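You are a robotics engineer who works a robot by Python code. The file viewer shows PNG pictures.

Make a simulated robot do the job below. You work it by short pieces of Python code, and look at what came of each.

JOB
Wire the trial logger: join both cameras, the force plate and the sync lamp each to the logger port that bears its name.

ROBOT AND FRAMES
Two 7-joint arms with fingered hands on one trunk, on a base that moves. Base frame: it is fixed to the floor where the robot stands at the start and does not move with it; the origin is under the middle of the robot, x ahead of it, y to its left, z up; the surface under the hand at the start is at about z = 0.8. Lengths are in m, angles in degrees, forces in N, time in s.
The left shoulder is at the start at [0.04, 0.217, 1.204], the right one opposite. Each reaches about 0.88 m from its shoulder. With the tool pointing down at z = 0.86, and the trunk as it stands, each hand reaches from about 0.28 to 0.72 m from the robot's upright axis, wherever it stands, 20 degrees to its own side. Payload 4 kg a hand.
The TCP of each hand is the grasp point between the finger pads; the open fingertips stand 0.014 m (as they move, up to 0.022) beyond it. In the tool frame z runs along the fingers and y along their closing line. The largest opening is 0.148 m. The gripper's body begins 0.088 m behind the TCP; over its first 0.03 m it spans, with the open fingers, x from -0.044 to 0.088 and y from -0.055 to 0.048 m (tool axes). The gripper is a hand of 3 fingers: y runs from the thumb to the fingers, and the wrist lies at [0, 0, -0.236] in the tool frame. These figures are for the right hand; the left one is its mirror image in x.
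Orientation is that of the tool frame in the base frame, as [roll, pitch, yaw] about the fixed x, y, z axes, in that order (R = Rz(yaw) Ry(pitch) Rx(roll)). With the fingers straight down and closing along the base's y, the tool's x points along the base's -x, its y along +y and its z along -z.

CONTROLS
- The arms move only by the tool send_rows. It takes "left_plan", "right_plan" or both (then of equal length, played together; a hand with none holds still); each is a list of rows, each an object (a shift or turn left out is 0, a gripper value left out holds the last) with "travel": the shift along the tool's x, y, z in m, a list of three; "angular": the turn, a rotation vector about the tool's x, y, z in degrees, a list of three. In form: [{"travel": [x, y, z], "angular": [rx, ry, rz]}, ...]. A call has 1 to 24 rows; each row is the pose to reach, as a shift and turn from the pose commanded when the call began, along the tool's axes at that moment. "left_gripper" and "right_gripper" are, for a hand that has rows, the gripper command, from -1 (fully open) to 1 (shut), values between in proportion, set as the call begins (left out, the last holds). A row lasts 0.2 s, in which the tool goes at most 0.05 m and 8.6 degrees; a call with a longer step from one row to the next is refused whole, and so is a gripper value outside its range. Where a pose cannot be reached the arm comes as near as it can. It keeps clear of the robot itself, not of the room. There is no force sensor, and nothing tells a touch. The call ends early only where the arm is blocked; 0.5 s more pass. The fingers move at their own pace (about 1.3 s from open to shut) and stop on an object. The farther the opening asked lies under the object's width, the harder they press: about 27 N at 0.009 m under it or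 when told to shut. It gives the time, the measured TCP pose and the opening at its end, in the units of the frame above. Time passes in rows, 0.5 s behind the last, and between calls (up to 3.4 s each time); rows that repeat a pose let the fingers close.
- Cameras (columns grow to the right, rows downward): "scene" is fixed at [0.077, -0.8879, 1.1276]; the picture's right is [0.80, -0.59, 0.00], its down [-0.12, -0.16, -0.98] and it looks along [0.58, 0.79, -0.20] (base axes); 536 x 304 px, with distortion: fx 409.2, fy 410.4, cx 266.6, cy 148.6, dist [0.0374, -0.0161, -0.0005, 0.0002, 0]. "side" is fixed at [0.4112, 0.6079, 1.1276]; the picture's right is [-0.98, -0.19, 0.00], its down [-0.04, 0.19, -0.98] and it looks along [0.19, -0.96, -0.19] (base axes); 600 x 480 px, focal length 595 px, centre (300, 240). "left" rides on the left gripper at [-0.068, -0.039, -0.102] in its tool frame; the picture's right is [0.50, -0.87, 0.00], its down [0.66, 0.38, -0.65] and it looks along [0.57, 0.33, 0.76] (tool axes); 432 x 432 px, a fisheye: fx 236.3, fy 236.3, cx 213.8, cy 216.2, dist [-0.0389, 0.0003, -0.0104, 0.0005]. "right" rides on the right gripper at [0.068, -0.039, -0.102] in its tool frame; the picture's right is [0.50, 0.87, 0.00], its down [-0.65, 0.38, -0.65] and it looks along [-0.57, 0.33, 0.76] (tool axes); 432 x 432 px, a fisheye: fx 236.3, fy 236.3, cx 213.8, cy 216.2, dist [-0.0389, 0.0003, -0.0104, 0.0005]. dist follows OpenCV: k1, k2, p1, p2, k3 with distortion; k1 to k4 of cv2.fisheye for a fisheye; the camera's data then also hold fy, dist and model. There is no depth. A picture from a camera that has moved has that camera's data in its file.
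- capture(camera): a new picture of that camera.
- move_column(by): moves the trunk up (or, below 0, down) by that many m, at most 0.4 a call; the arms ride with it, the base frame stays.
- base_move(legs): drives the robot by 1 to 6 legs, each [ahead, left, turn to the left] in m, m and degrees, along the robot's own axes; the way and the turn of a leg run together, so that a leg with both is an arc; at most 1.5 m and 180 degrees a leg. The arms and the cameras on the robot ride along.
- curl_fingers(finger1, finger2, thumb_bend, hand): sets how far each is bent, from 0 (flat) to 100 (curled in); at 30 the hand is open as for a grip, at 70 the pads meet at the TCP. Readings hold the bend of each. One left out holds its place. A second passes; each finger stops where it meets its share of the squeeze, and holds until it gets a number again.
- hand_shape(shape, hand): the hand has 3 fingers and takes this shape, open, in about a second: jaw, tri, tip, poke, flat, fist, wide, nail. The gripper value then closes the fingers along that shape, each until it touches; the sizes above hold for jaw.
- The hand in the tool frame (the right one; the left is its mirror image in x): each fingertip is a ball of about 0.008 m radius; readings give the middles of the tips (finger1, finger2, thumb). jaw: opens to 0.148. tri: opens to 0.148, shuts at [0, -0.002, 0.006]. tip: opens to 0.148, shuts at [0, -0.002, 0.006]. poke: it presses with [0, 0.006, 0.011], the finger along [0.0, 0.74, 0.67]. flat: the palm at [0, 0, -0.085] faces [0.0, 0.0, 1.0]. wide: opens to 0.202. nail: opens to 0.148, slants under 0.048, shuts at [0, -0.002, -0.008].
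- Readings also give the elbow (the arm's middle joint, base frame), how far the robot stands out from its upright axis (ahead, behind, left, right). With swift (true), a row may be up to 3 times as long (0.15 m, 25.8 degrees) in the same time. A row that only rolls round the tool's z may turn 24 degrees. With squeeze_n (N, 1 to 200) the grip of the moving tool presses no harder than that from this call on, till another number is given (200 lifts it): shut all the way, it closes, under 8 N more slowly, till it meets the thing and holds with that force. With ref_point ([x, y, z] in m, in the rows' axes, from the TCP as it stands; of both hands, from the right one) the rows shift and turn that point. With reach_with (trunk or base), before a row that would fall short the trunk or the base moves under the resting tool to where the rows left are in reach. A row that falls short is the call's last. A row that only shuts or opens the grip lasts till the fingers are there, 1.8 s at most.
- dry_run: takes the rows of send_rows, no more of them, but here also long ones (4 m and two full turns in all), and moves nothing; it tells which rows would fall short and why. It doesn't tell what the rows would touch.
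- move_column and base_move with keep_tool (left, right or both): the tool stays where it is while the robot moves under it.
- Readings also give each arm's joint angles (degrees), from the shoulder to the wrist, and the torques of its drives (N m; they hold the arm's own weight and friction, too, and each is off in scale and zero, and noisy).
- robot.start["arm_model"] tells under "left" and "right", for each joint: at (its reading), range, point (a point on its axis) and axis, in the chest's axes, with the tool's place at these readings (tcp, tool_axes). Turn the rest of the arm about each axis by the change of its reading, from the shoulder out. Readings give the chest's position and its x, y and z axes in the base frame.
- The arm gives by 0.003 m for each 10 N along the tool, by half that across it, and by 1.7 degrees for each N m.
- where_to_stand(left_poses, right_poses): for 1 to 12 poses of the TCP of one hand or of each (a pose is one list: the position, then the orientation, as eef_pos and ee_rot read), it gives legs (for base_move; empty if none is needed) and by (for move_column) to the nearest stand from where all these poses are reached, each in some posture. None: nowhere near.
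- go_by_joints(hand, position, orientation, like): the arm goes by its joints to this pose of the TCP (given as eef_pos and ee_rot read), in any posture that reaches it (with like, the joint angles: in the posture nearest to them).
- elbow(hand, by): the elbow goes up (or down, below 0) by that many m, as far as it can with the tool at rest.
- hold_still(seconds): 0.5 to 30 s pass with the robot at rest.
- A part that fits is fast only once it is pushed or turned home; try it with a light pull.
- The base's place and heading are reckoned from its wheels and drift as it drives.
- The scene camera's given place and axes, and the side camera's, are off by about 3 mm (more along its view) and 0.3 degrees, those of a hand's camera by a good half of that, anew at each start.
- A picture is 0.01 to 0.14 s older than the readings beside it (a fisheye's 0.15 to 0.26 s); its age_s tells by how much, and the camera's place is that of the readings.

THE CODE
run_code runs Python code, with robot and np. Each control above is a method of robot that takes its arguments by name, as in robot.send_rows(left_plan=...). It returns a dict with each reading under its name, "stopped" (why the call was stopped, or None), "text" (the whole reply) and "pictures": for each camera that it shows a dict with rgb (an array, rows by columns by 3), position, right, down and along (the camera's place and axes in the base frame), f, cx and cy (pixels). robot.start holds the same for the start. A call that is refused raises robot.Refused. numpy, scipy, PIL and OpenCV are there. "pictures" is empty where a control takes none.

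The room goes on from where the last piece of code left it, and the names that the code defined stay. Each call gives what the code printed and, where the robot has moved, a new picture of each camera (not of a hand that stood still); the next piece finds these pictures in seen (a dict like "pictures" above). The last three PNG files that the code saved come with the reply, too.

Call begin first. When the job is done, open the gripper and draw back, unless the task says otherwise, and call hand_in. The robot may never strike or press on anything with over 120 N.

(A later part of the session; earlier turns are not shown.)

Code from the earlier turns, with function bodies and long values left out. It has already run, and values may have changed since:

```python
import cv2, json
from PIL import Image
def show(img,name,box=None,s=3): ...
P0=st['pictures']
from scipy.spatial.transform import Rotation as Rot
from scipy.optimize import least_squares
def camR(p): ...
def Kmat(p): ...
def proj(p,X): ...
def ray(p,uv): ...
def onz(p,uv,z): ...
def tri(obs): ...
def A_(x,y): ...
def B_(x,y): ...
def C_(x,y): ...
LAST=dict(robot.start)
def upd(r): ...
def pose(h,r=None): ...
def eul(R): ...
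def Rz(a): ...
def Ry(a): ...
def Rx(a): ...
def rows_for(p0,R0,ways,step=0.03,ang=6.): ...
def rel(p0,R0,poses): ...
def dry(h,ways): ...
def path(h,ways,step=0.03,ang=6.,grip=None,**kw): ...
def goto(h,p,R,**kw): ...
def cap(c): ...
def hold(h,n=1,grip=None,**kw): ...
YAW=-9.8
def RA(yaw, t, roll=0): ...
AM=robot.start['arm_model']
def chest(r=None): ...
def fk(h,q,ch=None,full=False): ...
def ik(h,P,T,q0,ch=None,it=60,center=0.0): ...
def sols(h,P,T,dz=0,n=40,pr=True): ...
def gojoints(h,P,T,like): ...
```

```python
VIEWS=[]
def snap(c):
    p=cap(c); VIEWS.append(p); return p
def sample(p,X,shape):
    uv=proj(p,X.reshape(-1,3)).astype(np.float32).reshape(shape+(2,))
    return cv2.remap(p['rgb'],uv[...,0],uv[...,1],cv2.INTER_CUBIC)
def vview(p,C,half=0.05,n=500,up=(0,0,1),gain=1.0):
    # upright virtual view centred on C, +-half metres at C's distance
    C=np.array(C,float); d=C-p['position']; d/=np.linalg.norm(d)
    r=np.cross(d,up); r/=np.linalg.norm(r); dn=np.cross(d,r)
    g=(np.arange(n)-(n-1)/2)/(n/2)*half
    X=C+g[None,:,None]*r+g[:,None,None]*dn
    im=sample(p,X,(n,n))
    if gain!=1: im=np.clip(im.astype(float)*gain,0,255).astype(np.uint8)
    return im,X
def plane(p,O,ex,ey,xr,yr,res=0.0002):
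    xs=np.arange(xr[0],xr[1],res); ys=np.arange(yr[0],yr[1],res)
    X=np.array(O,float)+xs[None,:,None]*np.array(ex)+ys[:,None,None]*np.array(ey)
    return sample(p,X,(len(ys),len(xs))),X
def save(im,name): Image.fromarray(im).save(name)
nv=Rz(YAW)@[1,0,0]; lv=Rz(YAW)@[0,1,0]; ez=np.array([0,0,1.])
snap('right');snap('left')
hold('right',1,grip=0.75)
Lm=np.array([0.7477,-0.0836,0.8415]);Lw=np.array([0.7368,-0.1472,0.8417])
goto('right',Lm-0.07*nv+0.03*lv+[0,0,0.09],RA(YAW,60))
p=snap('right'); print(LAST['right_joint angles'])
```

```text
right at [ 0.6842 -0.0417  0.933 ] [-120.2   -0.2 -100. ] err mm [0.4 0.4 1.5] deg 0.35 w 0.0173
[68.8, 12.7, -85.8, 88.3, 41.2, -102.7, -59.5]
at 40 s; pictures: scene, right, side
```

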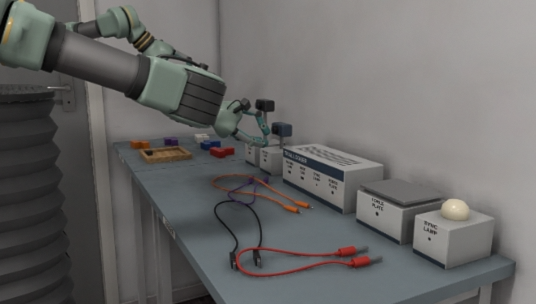

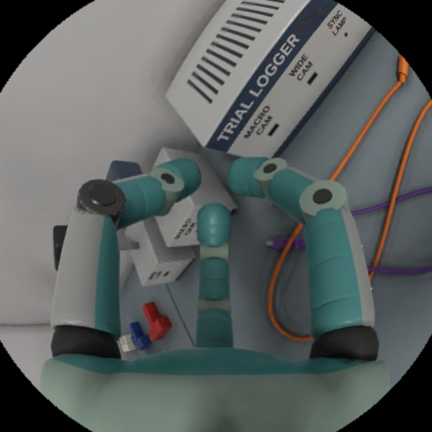

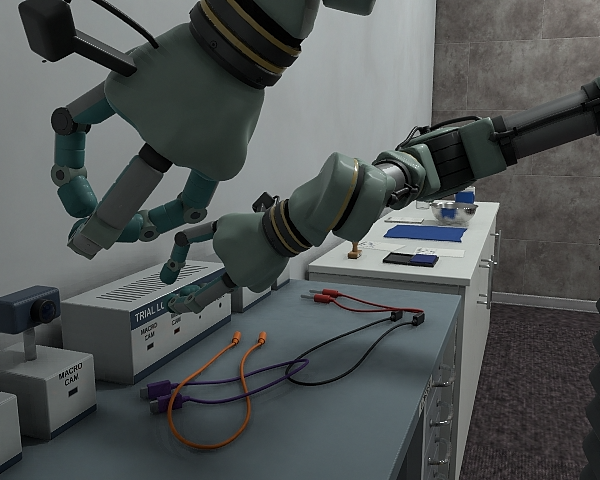

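```python
T=RA(YAW,75)@Rz(50); P=Lm-0.025*nv+0.025*lv+[0,0,0.036]
dry('right',[(P,T)])
goto('right',P,T,step=0.02)
p=snap('right'); print(LAST['right_joint angles'],p['position'])
im,X=plane(p,Lm,-lv,-ez,(-0.03,0.095),(-0.035,0.025),0.0001); save(im,'a.png')
```

```text
every row is in reach
right fingertips at the last pose, as now bent (base frame): [[0.729, -0.059, 0.859], [0.738, -0.041, 0.881], [0.734, -0.07, 0.886]]
right at [ 0.727  -0.0539  0.8784] [-112.5   47.9 -116.8] err mm [-0.3  0.8  0.9] deg 0.20 w 0.0173
[55.4, 8.9, -80.1, 70.6, 2.8, -82.2, -13.2] [ 0.6086 -0.1084  0.8772]
at 42 s; pictures: scene, right, side, a.png
```

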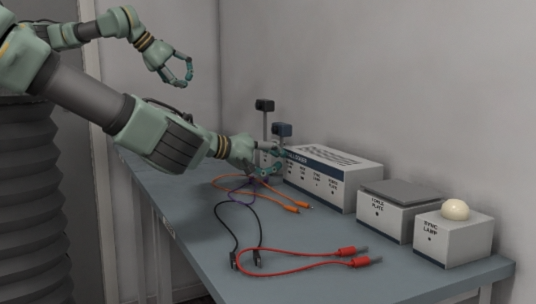

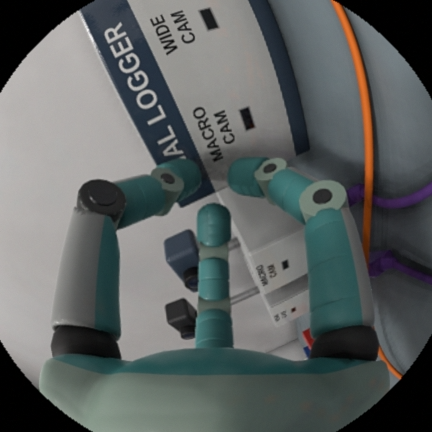

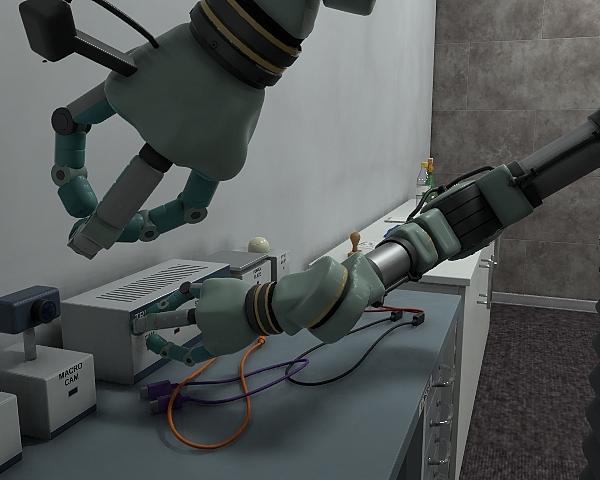

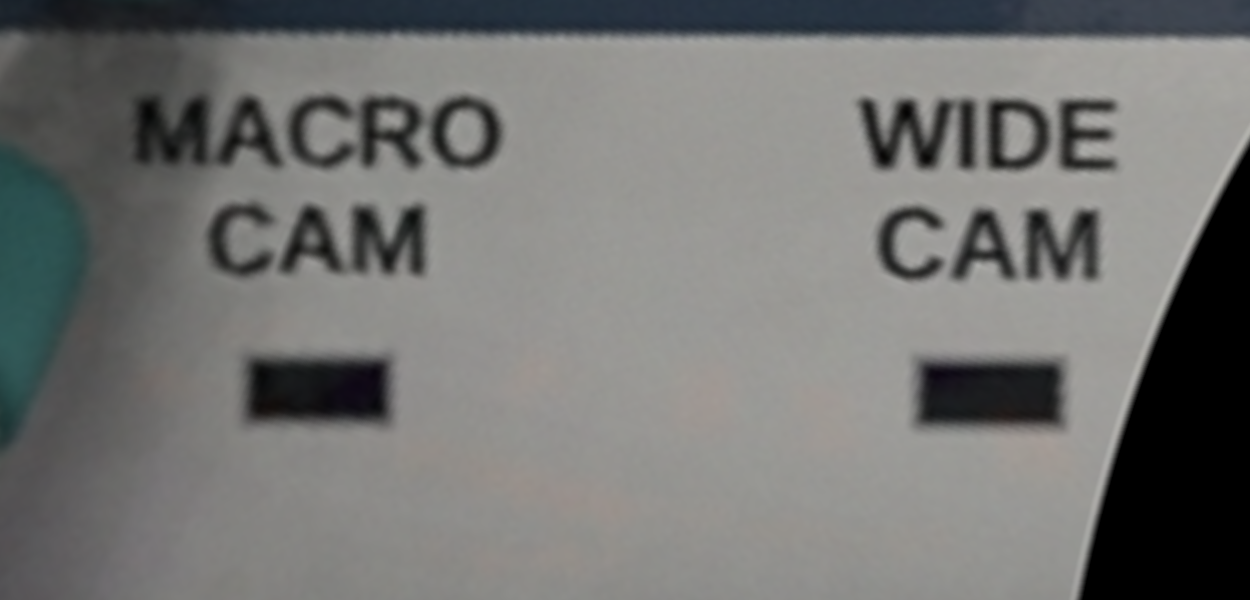

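```python
im,X=plane(p,Lm,-lv,-ez,(-0.015,0.085),(-0.005,0.015),0.00008); save(np.clip(im.astype(float)*3,0,255).astype(np.uint8),'a.png')
Ls=np.array([0.7255,-0.2102,0.842]);Lf=np.array([0.7145,-0.2739,0.8423]);Df=np.array([0.689,-0.4157,0.8433]);Ds=np.array([0.6706,-0.5368,0.8434]);Dm=np.array([0.7721,0.06,0.8413])
out=[]
for P,T in [(Lw-0.05*nv+0.0*lv+[0,0,0.045],RA(YAW,70)@Rz(30)),
            (Lf-0.045*nv+0.02*lv+[0,0,0.04],RA(YAW,70)@Rz(30)),
            (Df-0.05*nv+0.02*lv+[0,0,0.045],RA(YAW,68)@Rz(20)),
            (Ds-0.05*nv+0.02*lv+[0,0,0.045],RA(YAW,68)@Rz(20))]:
    goto('right',P,T,step=0.025); p=snap('right'); out.append(p['rgb']); print(LAST['right_joint angles'])
show(np.vstack([np.hstack(out[:2]),np.hstack(out[2:])]),'b.png',None,1.5)
```

```text
right at [ 0.6875 -0.1407  0.8838] [-112.8   28.1 -110.8] err mm [-0.  -2.  -2.9] deg 0.19 w 0.0173
[58.0, 25.2, -84.3, 91.6, 15.6, -89.2, -31.2]
right at [ 0.6739 -0.2465  0.8816] [-112.9   28.2 -110.9] err mm [ 0.3  0.  -0.7] deg 0.23 w 0.0173
[58.2, 40.1, -86.1, 98.0, 12.0, -79.3, -31.4]
right at [ 0.6434 -0.3867  0.8913] [-113.2   18.3 -107.9] err mm [0.3 0.8 3. ] deg 0.41 w 0.0173
[62.4, 58.7, -92.3, 101.1, 7.2, -61.4, -41.6]
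right at [ 0.6231 -0.5112  0.8869] [-113.1   18.4 -107.3] err mm [-1.6 -2.6 -1.5] deg 0.28 w 0.0173
[59.4, 69.5, -90.7, 91.3, -7.9, -37.3, -40.3]
at 49 s; pictures: scene, right, side, a.png, b.png
```

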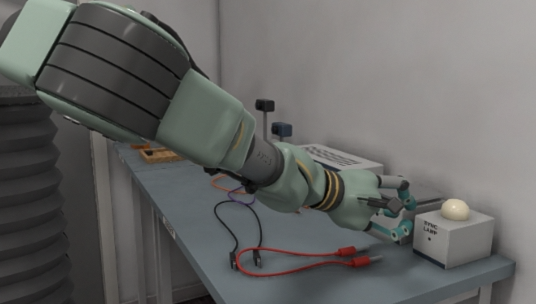

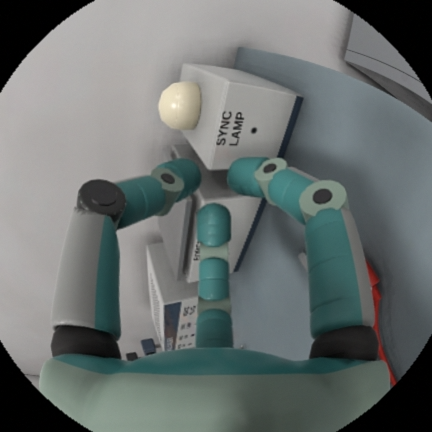

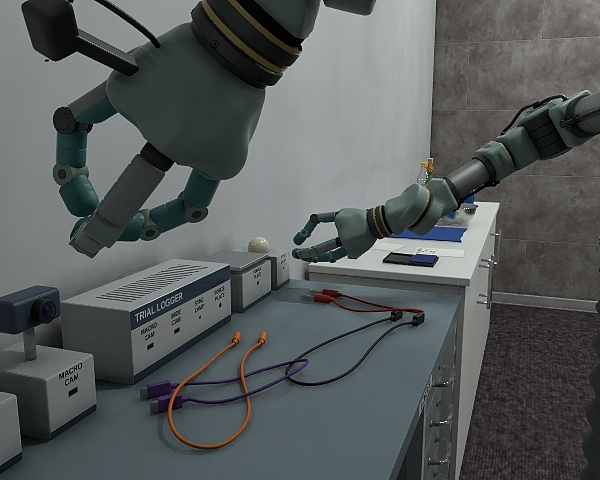

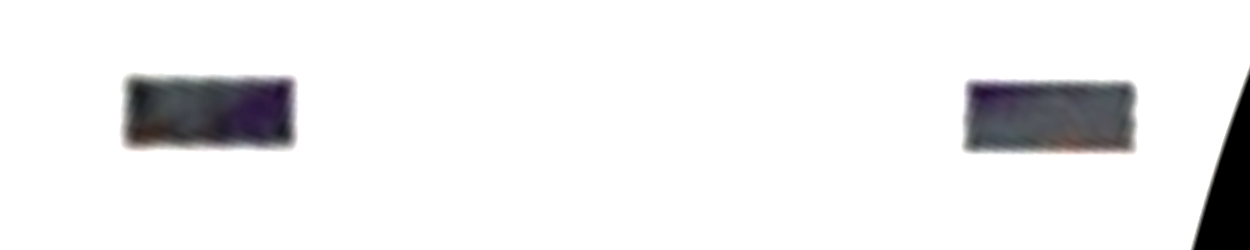

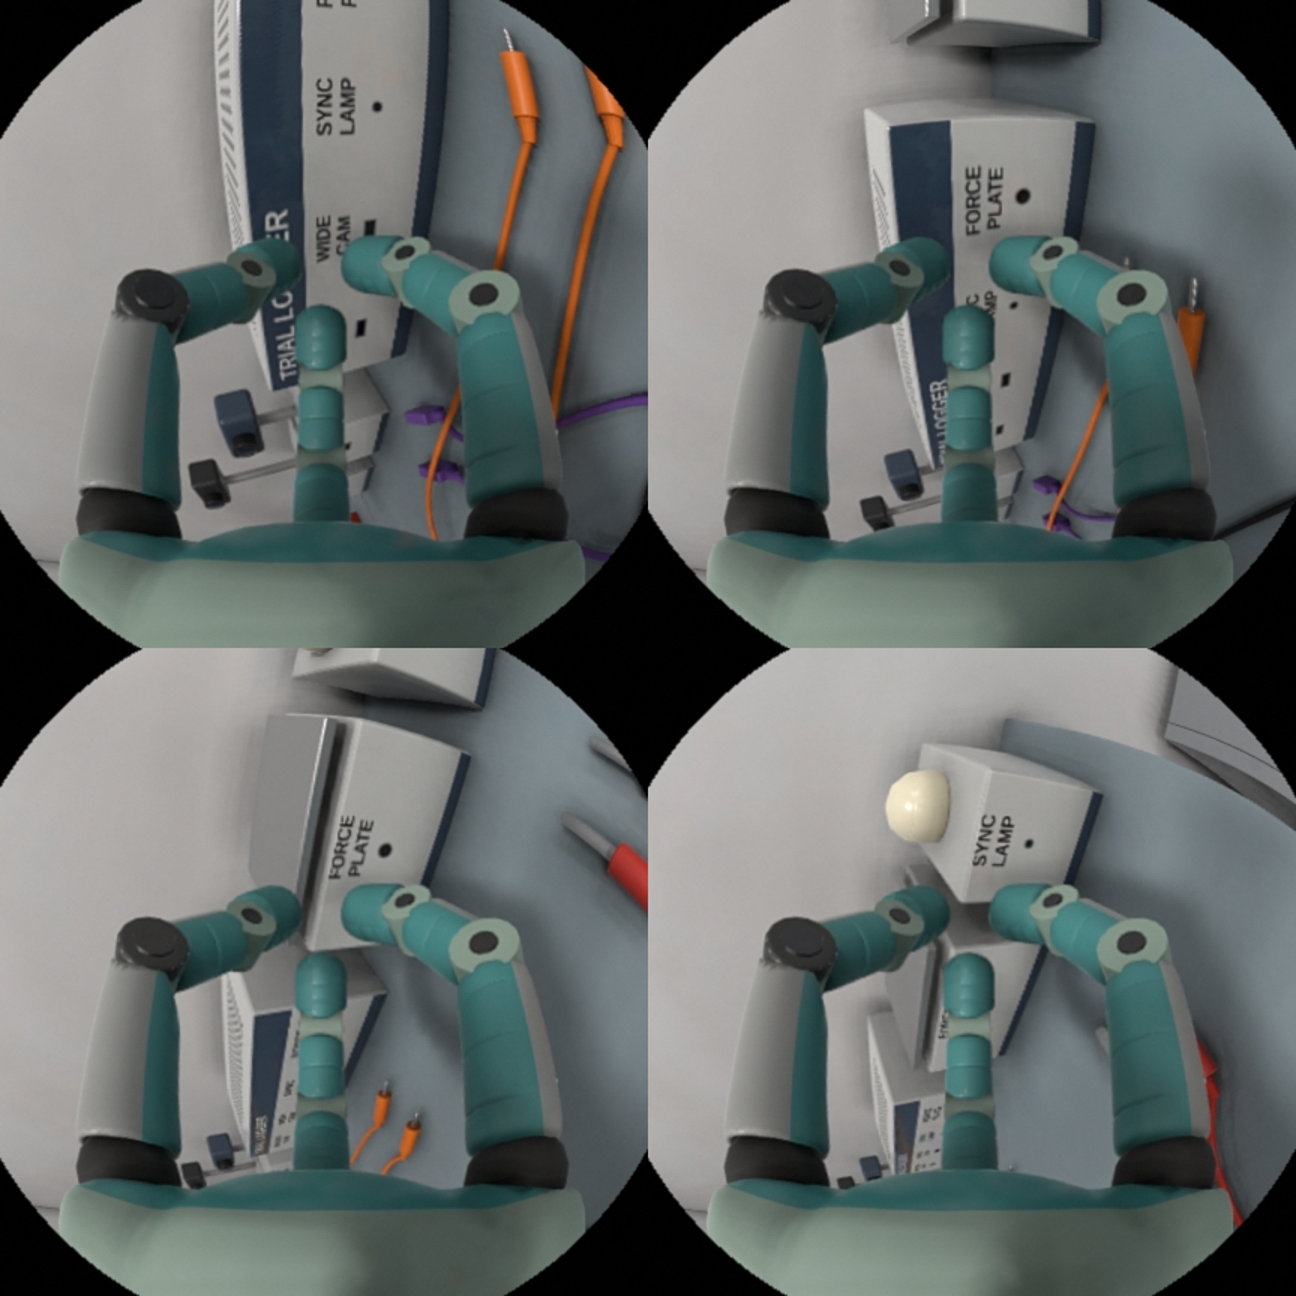

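```python
print(pose('right')[0]); upd(robot.hold_still(seconds=2)); print(pose('right')[0], LAST['chest position'])
out=[]
goto('right',[0.58,-0.43,0.93],RA(YAW,50)); 
for P,T,C in [([0.56,-0.415,0.87],RA(YAW,40),[0.58,-0.465,0.81]),([0.42,-0.33,0.87],RA(-40,20),[0.418,-0.37,0.812])]:
    dry('right',[(P,T)])
    goto('right',P,T,step=0.025); p=snap('right'); print(LAST['right_joint angles'],p['position']); out.append(vview(p,C,0.06,700,gain=1.3)[0])
save(np.hstack(out),'a.png')
```

```text
[ 0.6231 -0.5112  0.8869]
[ 0.6232 -0.511   0.8872] [0.0056, -0.0009, 1.1955]
right at [ 0.581  -0.4292  0.9296] [-130.     0.2  -99.9] err mm [ 1.   0.8 -0.4] deg 0.22 w 0.0173
every row is in reach
right fingertips at the last pose, as now bent (base frame): [[0.555, -0.428, 0.861], [0.56, -0.399, 0.861], [0.576, -0.417, 0.878]]
right at [ 0.5579 -0.4129  0.8725] [-140.     0.   -99.5] err mm [-2.1  2.1  2.5] deg 0.30 w 0.0173
[84.5, 67.5, -110.6, 109.4, 50.6, -57.7, -86.2] [ 0.5104 -0.4736  0.9747]
every row is in reach
right fingertips at the last pose, as now bent (base frame): [[0.408, -0.339, 0.86], [0.427, -0.316, 0.86], [0.436, -0.342, 0.869]]
right at [ 0.4208 -0.3288  0.8686] [-159.9   -0.2 -130. ] err mm [ 0.8  1.2 -1.4] deg 0.22 w 0.0173
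[90.8, 59.6, -114.3, 129.5, 85.0, -96.3, -33.9] [ 0.3795 -0.3827  0.978 ]
at 55 s; pictures: scene, right, side, a.png
```

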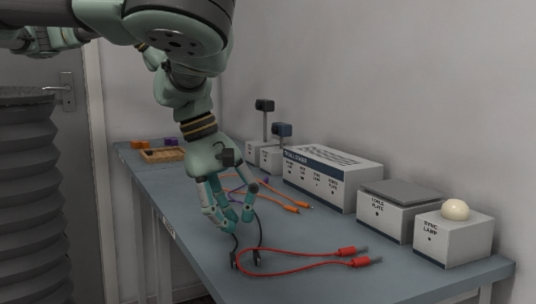

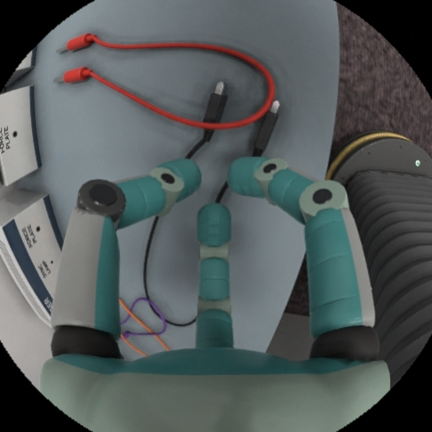

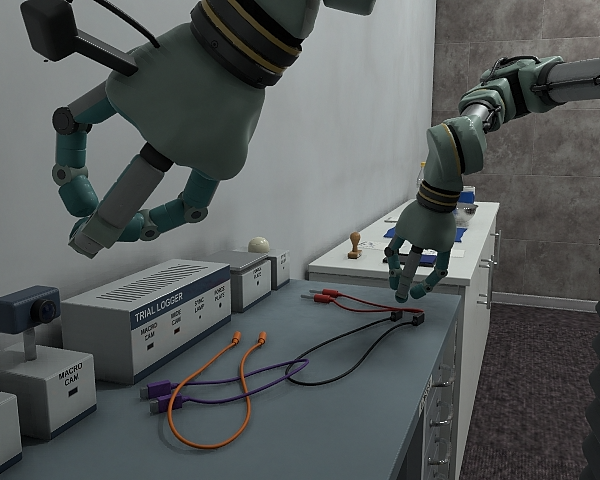

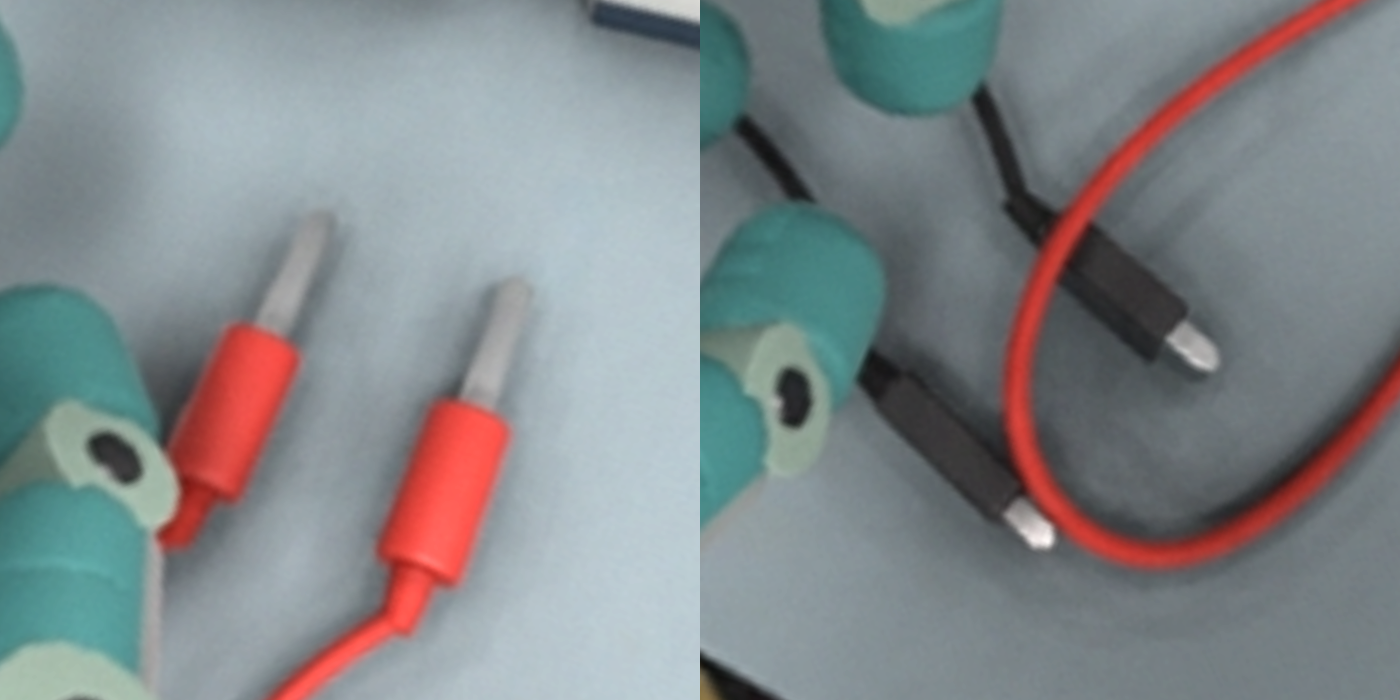

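```python
goto('right',[0.52,-0.30,0.97],RA(YAW,40)); snap('right')
upd(robot.hand_shape(shape='tip',hand='left')); hold('left',1,grip=0.75)
out=[]
for P,T in [([0.66,0.12,0.96],RA(YAW,55)),([0.72,0.13,0.89],RA(YAW,68)@Rz(-25)),([0.715,0.035,0.89],RA(YAW,68)@Rz(-25)),([0.69,-0.05,0.88],RA(YAW,55)@Rz(-20))]:
    goto('left',P,T,step=0.025); p=snap('left'); print(LAST['left_joint angles'],p['position']); out.append(p['rgb'])
show(np.vstack([np.hstack(out[:2]),np.hstack(out[2:])]),'b.png',None,1.5)
save(vview(p,[0.70,-0.01,0.812],0.05,800,gain=1.5)[0],'a.png')
```

```text
right at [ 0.5206 -0.2996  0.9723] [-140.1    0.1 -100.2] err mm [0.6 0.4 2.3] deg 0.42 w 0.0173
left at [0.6603 0.1171 0.9589] [-125.     0.   -99.8] err mm [ 0.3 -2.9 -1.1] deg 0.00 w 0.0193
[68.1, 34.4, -78.8, 105.5, 44.9, -79.3, -89.2] [0.6113 0.1944 1.0517]
left at [0.7189 0.1311 0.8903] [-113.7  -23.1  -89.8] err mm [-1.1  1.1  0.3] deg 0.37 w 0.0193
[51.5, 29.0, -68.7, 86.4, 10.1, -52.8, -71.1] [0.6414 0.2247 0.9353]
left at [0.7144 0.0341 0.8919] [-114.   -23.3  -90.2] err mm [-0.6 -0.9  1.9] deg 0.38 w 0.0193
[51.5, 17.0, -68.5, 82.7, 9.2, -61.3, -69.5] [0.637  0.1283 0.9363]
left at [ 0.6904 -0.0504  0.8798] [-126.8  -16.1  -87.8] err mm [ 0.4 -0.4 -0.2] deg 0.27 w 0.0193
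[55.8, 5.1, -69.7, 76.8, 27.6, -76.9, -76.1] [0.6267 0.0376 0.9505]
at 68 s; pictures: scene, right, left, side, b.png, a.png
```

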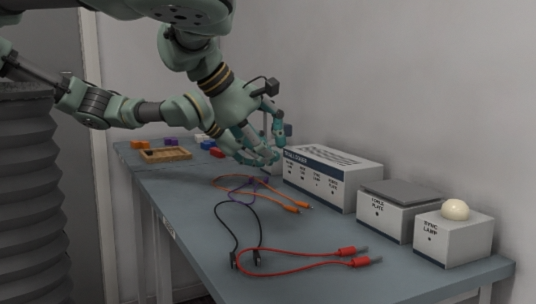

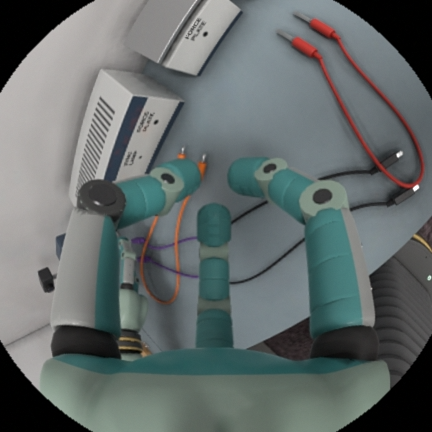

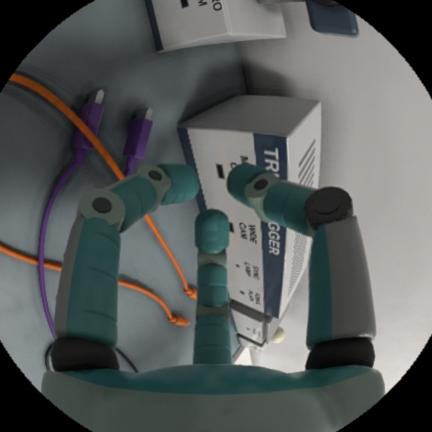

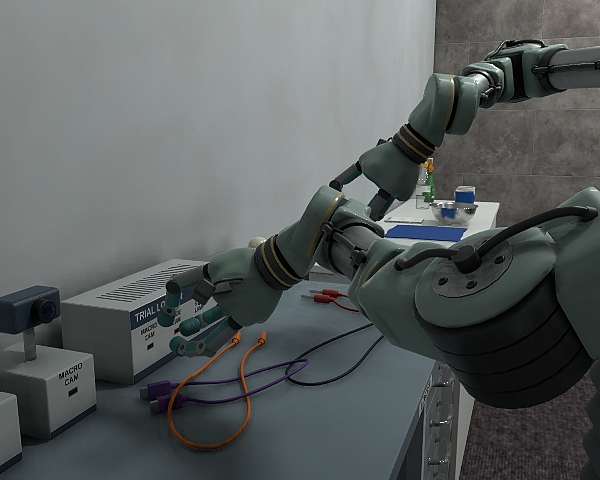

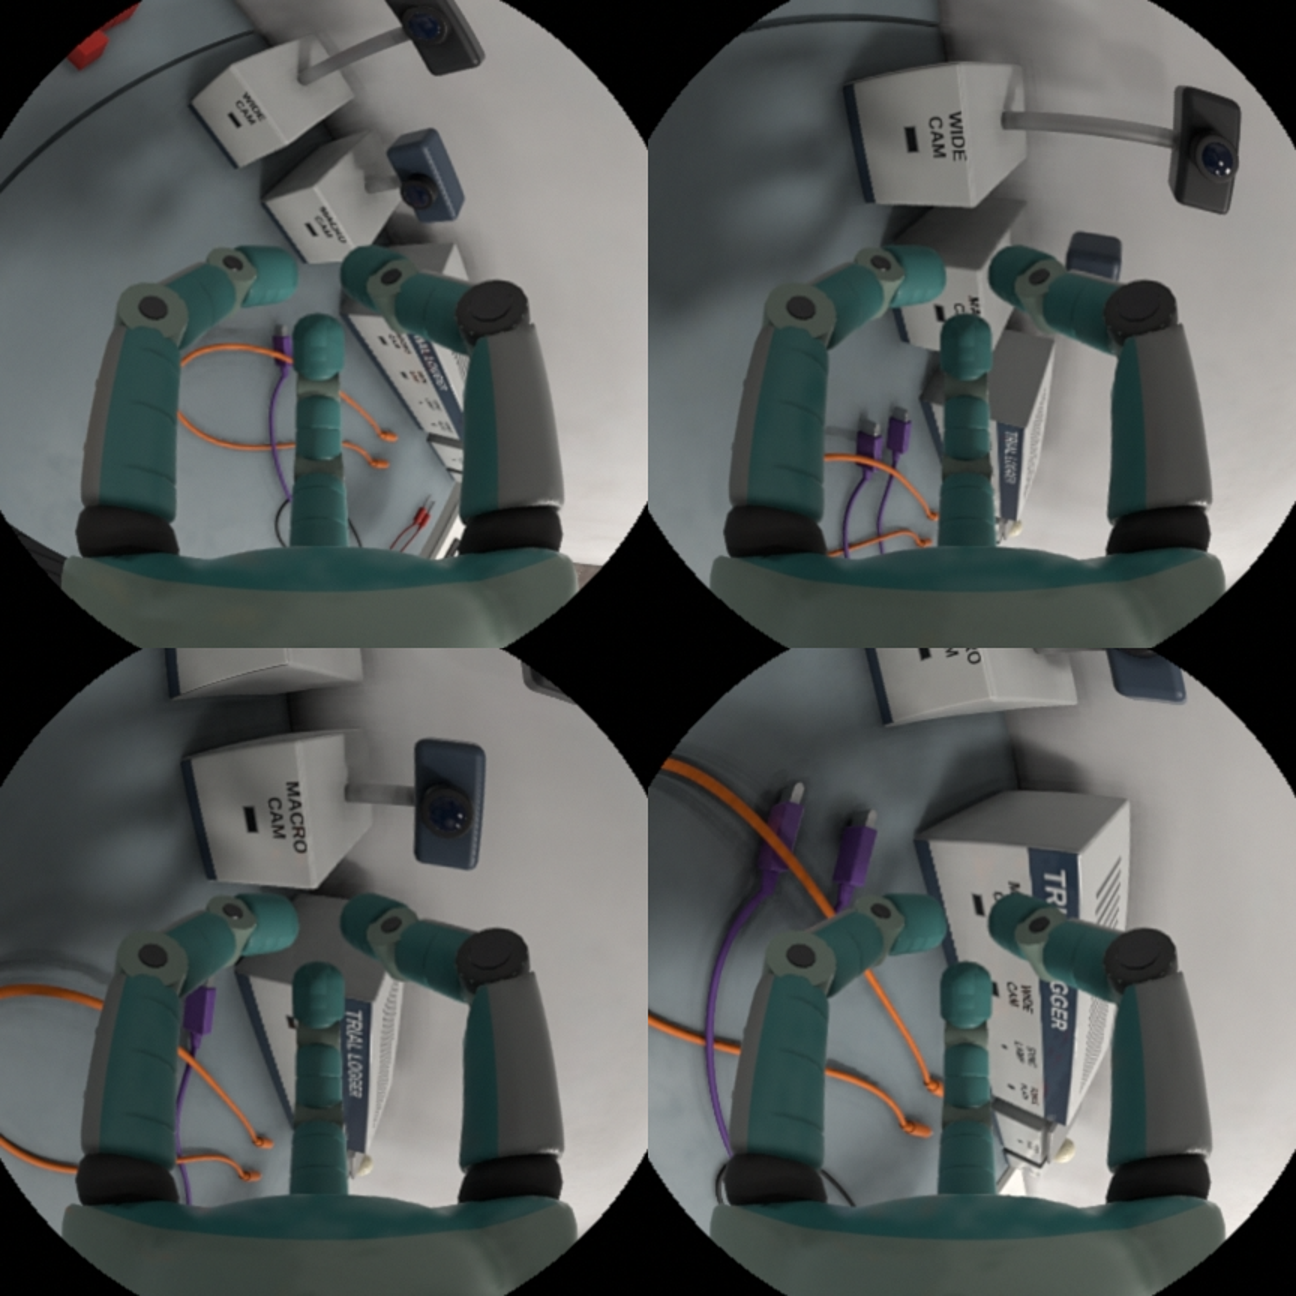

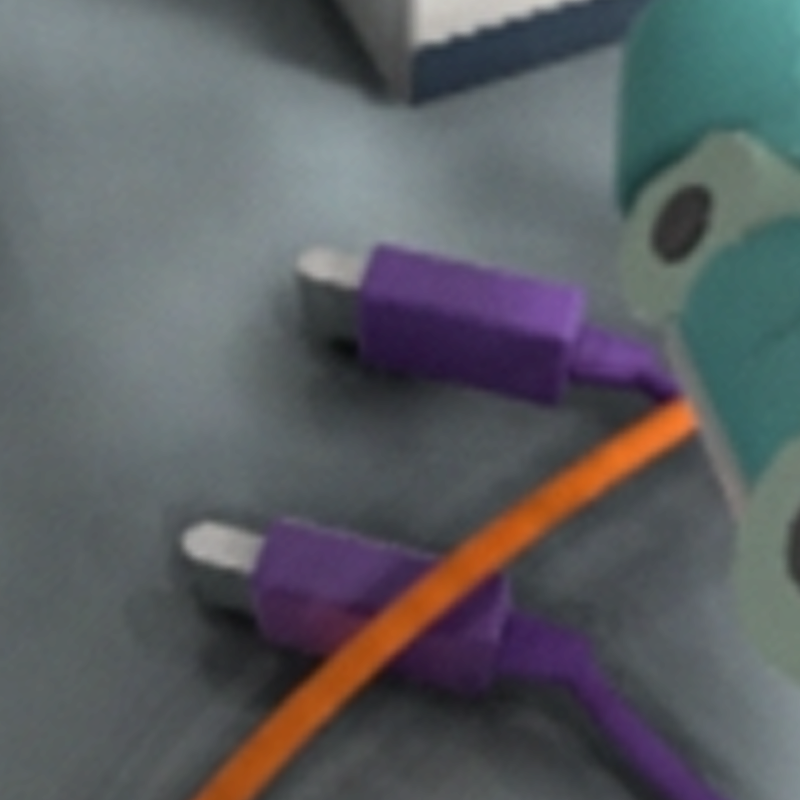

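```python
goto('left',[0.60,0.10,0.98],RA(YAW,50)); snap('left')
for c in ('scene','side','right','left'):
    q=dict(P0[c]); q['cam']=c; VIEWS.append(q)
PORT={'Lm':Lm.copy(),'Lw':Lw.copy(),'Ls':Ls.copy(),'Lf':Lf.copy(),'Df':Df.copy(),'Ds':Ds.copy(),'Dm':Dm.copy(),'Dw':np.array([0.789,0.17,0.8415])}
from scipy import ndimage as ndi
def blob(p,C,half=0.014,n=140):
    im,X=plane(p,C,-lv,-ez,(-half,half),(-half,half),2*half/n)
    g=im.astype(float).mean(2); bg=np.percentile(g,70); m=g<bg*0.62
    L,k=ndi.label(m); best=None
    for i in range(1,k+1):
        yy,xx=np.nonzero(L==i)
        if len(yy)<40 or yy.min()==0 or xx.min()==0 or yy.max()==g.shape[0]-1 or xx.max()==g.shape[1]-1: continue
        d=np.hypot(yy.mean()-n/2,xx.mean()-n/2)
        if best is None or d<best[0]: best=(d,i)
    if best is None: return None,im
    mm=ndi.binary_dilation(L==best[1],iterations=7); ring=ndi.binary_dilation(mm,iterations=3)&~mm
    bg=np.median(g[ring]); lo=np.percentile(g[L==best[1]],40)
    w=np.clip((bg-g)/(bg-lo),0,1); w=np.clip((w-0.2)/0.6,0,1)*mm
    c=(X*w[...,None]).sum((0,1))/w.sum()
    cy,cx=ndi.center_of_mass(w); im=im.copy(); cv2.circle(im,(int(round(cx)),int(round(cy))),2,(255,0,0),-1)
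    return proj(p,c)[0],im
cands=[];tiles=[]
for i,p in enumerate(VIEWS):
    for k,C in PORT.items():
        d=C-p['position']; dist=np.linalg.norm(d); uv=proj(p,C)[0]
        if d@p['along']<0.3*dist or not(5<uv[0]<p['rgb'].shape[1]-5 and 5<uv[1]<p['rgb'].shape[0]-5): continue
        if p['cam'] in('left','right') and dist>0.36: continue
        u,im=blob(p,C)
        if u is None: continue
        im=np.ascontiguousarray(im[:140,:140]); cv2.putText(im,'%d:%d %s'%(len(cands),i,k),(2,134),0,0.5,(255,255,0),1); cands.append((i,k,u)); tiles.append(im)
def mosaic(tiles,nc):
    t=list(tiles)
    while len(t)%nc: t.append(np.zeros_like(t[0]))
    return np.vstack([np.hstack(t[i:i+nc]) for i in range(0,len(t),nc)])
save(mosaic(tiles,10),'a.png')
```

```text
left at [0.6004 0.1027 0.9801] [-130.    -0.2 -100. ] err mm [0.4 2.7 0.1] deg 0.28 w 0.0193
code14:19: RuntimeWarning: divide by zero encountered in divide
  w=np.clip((bg-g)/(bg-lo),0,1); w=np.clip((w-0.2)/0.6,0,1)*mm
code14:19: RuntimeWarning: invalid value encountered in divide
  w=np.clip((bg-g)/(bg-lo),0,1); w=np.clip((w-0.2)/0.6,0,1)*mm
Traceback (most recent call last):
  File "code14", line 29, in <module>
    u,im=blob(p,C)
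         ~~~~^^^^^
  File "code14", line 21, in blob
    cy,cx=ndi.center_of_mass(w); im=im.copy(); cv2.circle(im,(int(round(cx)),int(round(cy))),2,(255,0,0),-1)
                                                                  ~~~~~^^^^
ValueError: cannot convert float NaN to integer
at 70 s; pictures: scene, left, side
```

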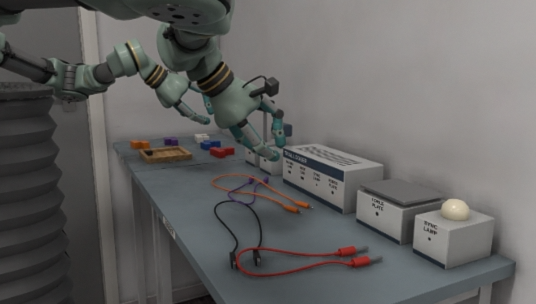

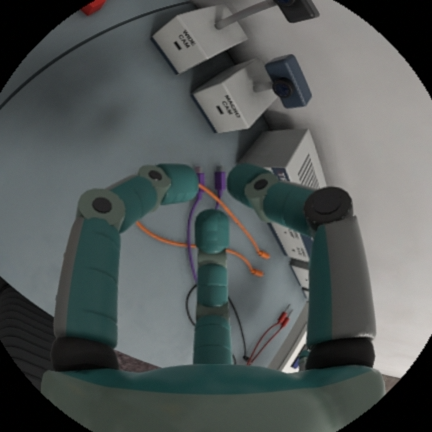

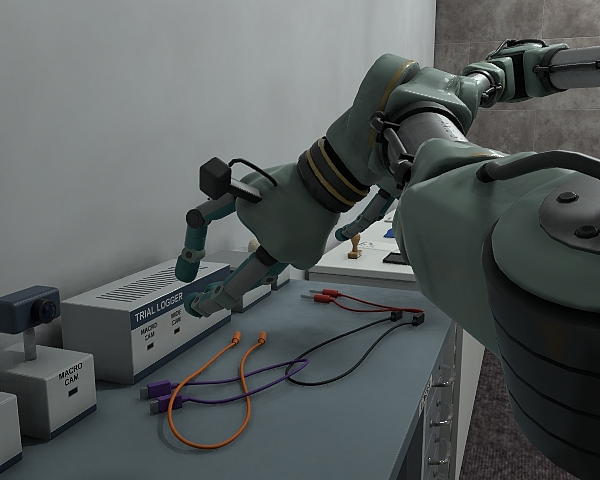

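```python
_blob=blob
def blob(p,C,**k):
    try:
        with np.errstate(all='ignore'): return _blob(p,C,**k)
    except ValueError: return None,None
def mosaic(tiles,nc):
    t=list(tiles)
    while len(t)%nc: t.append(np.zeros_like(t[0]))
    return np.vstack([np.hstack(t[i:i+nc]) for i in range(0,len(t),nc)])
print(tri([(VIEWS[12],(np.array([234,120])+.5)/1.5-.5),(VIEWS[13],(np.array([911-648,139])+.5)/1.5-.5)]),[ (i,v['cam']) for i,v in enumerate(VIEWS)])
def detect(idx,fix=lambda p:p):
  cands=[];tiles=[]
  for i in idx:
    p=fix(VIEWS[i])
    for k,C in PORT.items():
        d=C-p['position']; dist=np.linalg.norm(d); uv=proj(p,C)[0]
        if d@p['along']<0.3*dist or not(5<uv[0]<p['rgb'].shape[1]-5 and 5<uv[1]<p['rgb'].shape[0]-5): continue
        if p['cam'] in('left','right') and dist>0.36: continue
        u,im=blob(p,C)
        if u is None: continue
        im=np.ascontiguousarray(im[:140,:140]); cv2.putText(im,'%d:%d %s'%(len(cands),i,k),(2,134),0,0.5,(255,255,0),1); cands.append((i,k,u)); tiles.append(im)
  save(mosaic(tiles,10),'a.png'); return cands
cands=detect(range(len(VIEWS)))
```

```text
(array([-950544.8369,   -9876.0403,  701290.2518]), array([ 7. ,  1.3, -7.3, -1.3])) [(0, 'right'), (1, 'left'), (2, 'right'), (3, 'right'), (4, 'right'), (5, 'right'), (6, 'right'), (7, 'right'), (8, 'right'), (9, 'right'), (10, 'right'), (11, 'left'), (12, 'left'), (13, 'left'), (14, 'left'), (15, 'left'), (16, 'scene'), (17, 'side'), (18, 'right'), (19, 'left')]
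at 70 s; pictures: a.png
```

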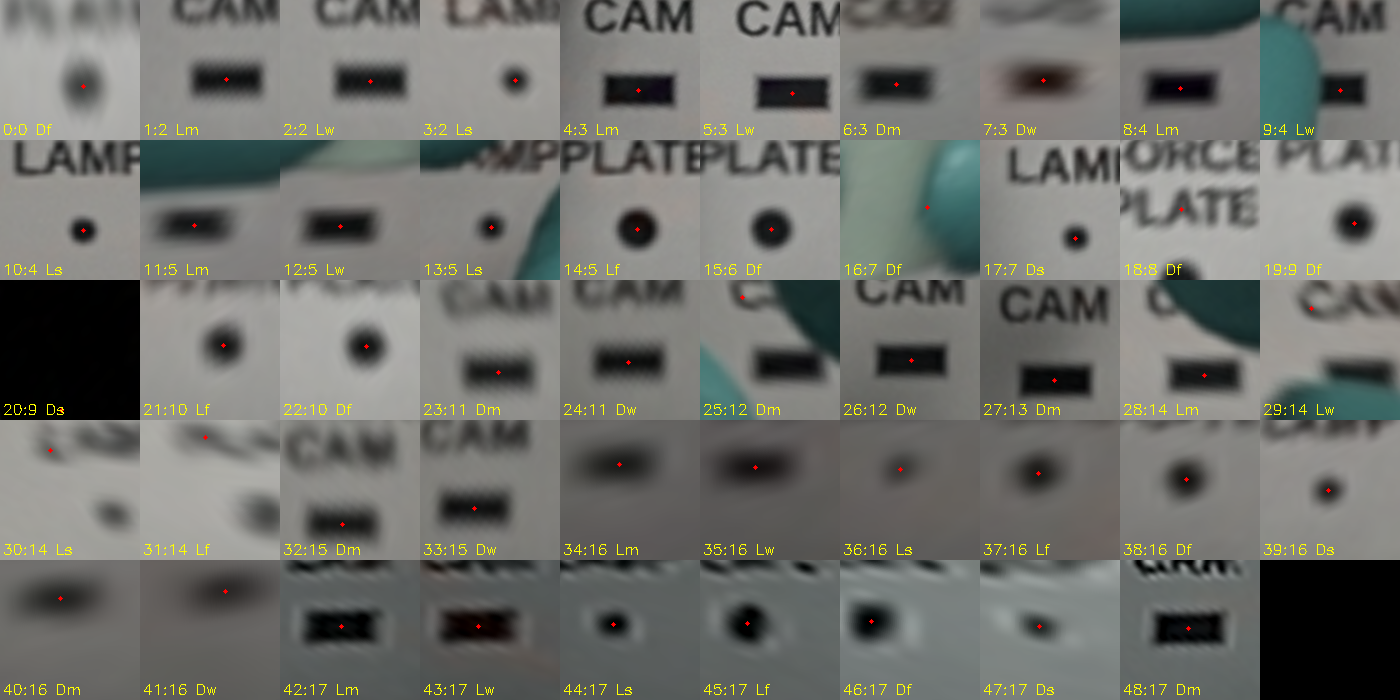

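```python
bad={9,16,18,20,25,29,30,31}
OBS=[c for j,c in enumerate(cands) if j not in bad]
CAL={c:np.zeros(6) for c in('right','left','scene','side')}
def fix(p,c=None,extra=None):
    c=CAL[p['cam']] if c is None else c
    if extra is not None: c=c+extra
    R=camR(p); q=dict(p); q['position']=p['position']+R@c[:3]; R2=R@Rot.from_rotvec(c[3:]).as_matrix()
    q['right'],q['down'],q['along']=R2.T; return q
def BA(OBS,pervw=True,sp=0.0005,sr=0.15,pr=True):
    names=list(PORT); cams=list(CAL); vs=sorted({o[0] for o in OBS if VIEWS[o[0]]['cam'] in('left','right')}) if pervw else []
    x0=np.r_[np.concatenate([CAL[c] for c in cams]),np.concatenate([PORT[k] for k in names]),np.zeros(6*len(vs))]
    def unpack(x):
        return {c:x[6*i:6*i+6] for i,c in enumerate(cams)},{k:x[24+3*i:27+3*i] for i,k in enumerate(names)},{v:x[24+3*len(names)+6*i:][:6] for i,v in enumerate(vs)}
    def res(x):
        C,Pt,V=unpack(x); F={i:fix(VIEWS[i],C[VIEWS[i]['cam']],V.get(i)) for i in {o[0] for o in OBS}}
        r=[(proj(F[i],Pt[k])[0]-u)/0.2 for i,k,u in OBS]
        for c in cams:
            s=(0.002,0.2) if c in('left','right') else (0.004,0.3)
            r.append(C[c][:3]/s[0]); r.append(np.degrees(C[c][3:])/s[1])
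        for v in vs: r.append(V[v][:3]/sp); r.append(np.degrees(V[v][3:])/sr)
        return np.concatenate(r)
    s=least_squares(res,x0,x_scale=1e-3,loss='soft_l1',f_scale=2); C,Pt,V=unpack(s.x)
    if pr:
        print('cost',s.cost)
        for c in cams: print(c,np.round(C[c][:3]*1000,1),np.round(np.degrees(C[c][3:]),2))
        for k in names: print(k,Pt[k])
        for v in vs: print(v,np.round(V[v][:3]*1000,1),np.round(np.degrees(V[v][3:]),2))
        print([(i,k,np.round(s.fun[2*j:2*j+2]*0.2,1).tolist()) for j,(i,k,u) in enumerate(OBS) if np.abs(s.fun[2*j:2*j+2]).max()>1.5])
    return C,Pt,V
C,Pt,V=BA(OBS)
```

```text
cost 20.70159915940228
right [-0.   2.3  3.5] [-0.19  0.15 -0.04]
left [ 0.4 -0.2  1.5] [-0.13  0.09 -0.02]
scene [-1.5  1.2 -0.6] [-0.31 -0.07 -0.04]
side [ 2.  -0.3  0.6] [-0.2   0.16  0.06]
Lm [ 0.7438 -0.0823  0.8402]
Lw [ 0.733  -0.1456  0.8401]
Ls [ 0.7222 -0.2087  0.8401]
Lf [ 0.7114 -0.2719  0.8402]
Df [ 0.687  -0.414   0.8401]
Ds [ 0.6662 -0.5378  0.8397]
Dm [0.7679 0.0605 0.8405]
Dw [0.7866 0.1695 0.8409]
0 [-0.  -0.1 -0. ] [ 0.05  0.   -0.02]
2 [-0.   0.6 -0.2] [-0.11 -0.    0.09]
3 [-0.1 -0.1  0.3] [-0.02  0.02 -0.05]
4 [-0.2 -0.4  0.1] [ 0.12 -0.05 -0.03]
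5 [ 0.  -0.  -0.1] [-0.03 -0.03  0.04]
6 [ 0.2 -0.8 -0.3] [ 0.24  0.07 -0.01]
7 [-0.1  0.3  0.1] [-0.1  -0.03  0.01]
9 [-0.1  0.3  0. ] [-0.1  -0.01 -0.14]
10 [0.3 0.1 0.1] [-0.11  0.11  0.08]
11 [-0.3  0.1 -0. ] [-0.03 -0.16 -0.02]
12 [-0.3  0.1 -0. ] [-0.02 -0.08 -0.05]
13 [ 0.6 -0.   0.1] [0.   0.14 0.06]
14 [-0.2 -0.4 -0.1] [ 0.13 -0.06 -0.01]
15 [0.3 0.3 0.1] [-0.17  0.26  0.01]
[]
at 70 s; pictures: none, as the robot has not moved
```

```python
CAL=C; PORT=Pt
_cap=cap
def snap(c,wait=True):
    p=_cap(c); VIEWS.append(p); return fix(p)
def curl(h,f1=None,f2=None,th=None):
    a={'hand':h}
    if f1 is not None:a['finger1']=f1
    if f2 is not None:a['finger2']=f2
    if th is not None:a['thumb_bend']=th
    r=upd(robot.curl_fingers(**a)); print('bend',r[h+'_bend'],'tips',r[h+'_fingertips'],'w',r[h+'_grip_width']); return r
goto('left',[0.52,0.13,1.0],RA(YAW,50))
ims=[];ims2=[]
for f,th in [(64,50),(64,70),(64,85),(64,100)]:
    curl('left',f,f,th); upd(robot.hold_still(seconds=0.5))
    ims.append(cap('side')['rgb'][120:400,150:450]); ims2.append(cap('left')['rgb'])
show(np.hstack(ims),'a.png',None,1.3); show(np.hstack(ims2),'b.png',None,1)
```

```text
left at [0.52   0.1304 1.0001] [-129.7    0.3  -99.6] err mm [0.  0.4 0.1] deg 0.47 w 0.0193
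bend [64.0, 64.0, 50.0] tips [[-0.0161, 0.0098, 0.0059], [0.016, 0.01, 0.0066], [-0.0002, -0.0459, 0.006]] w 0.0422
bend [64.0, 64.0, 69.0] tips [[-0.0161, 0.0098, 0.0059], [0.016, 0.01, 0.0066], [-0.0001, -0.0089, 0.0067]] w 0.0105
bend [64.0, 64.0, 91.0] tips [[-0.0161, 0.0098, 0.0059], [0.016, 0.01, 0.0066], [0.0003, 0.0156, -0.0133]] w 0.0109
bend [64.0, 64.0, 100.0] tips [[-0.0161, 0.0098, 0.0059], [0.016, 0.01, 0.0066], [0.0003, 0.0281, -0.0391]] w 0.0357
at 77 s; pictures: scene, left, side, a.png, b.png
```

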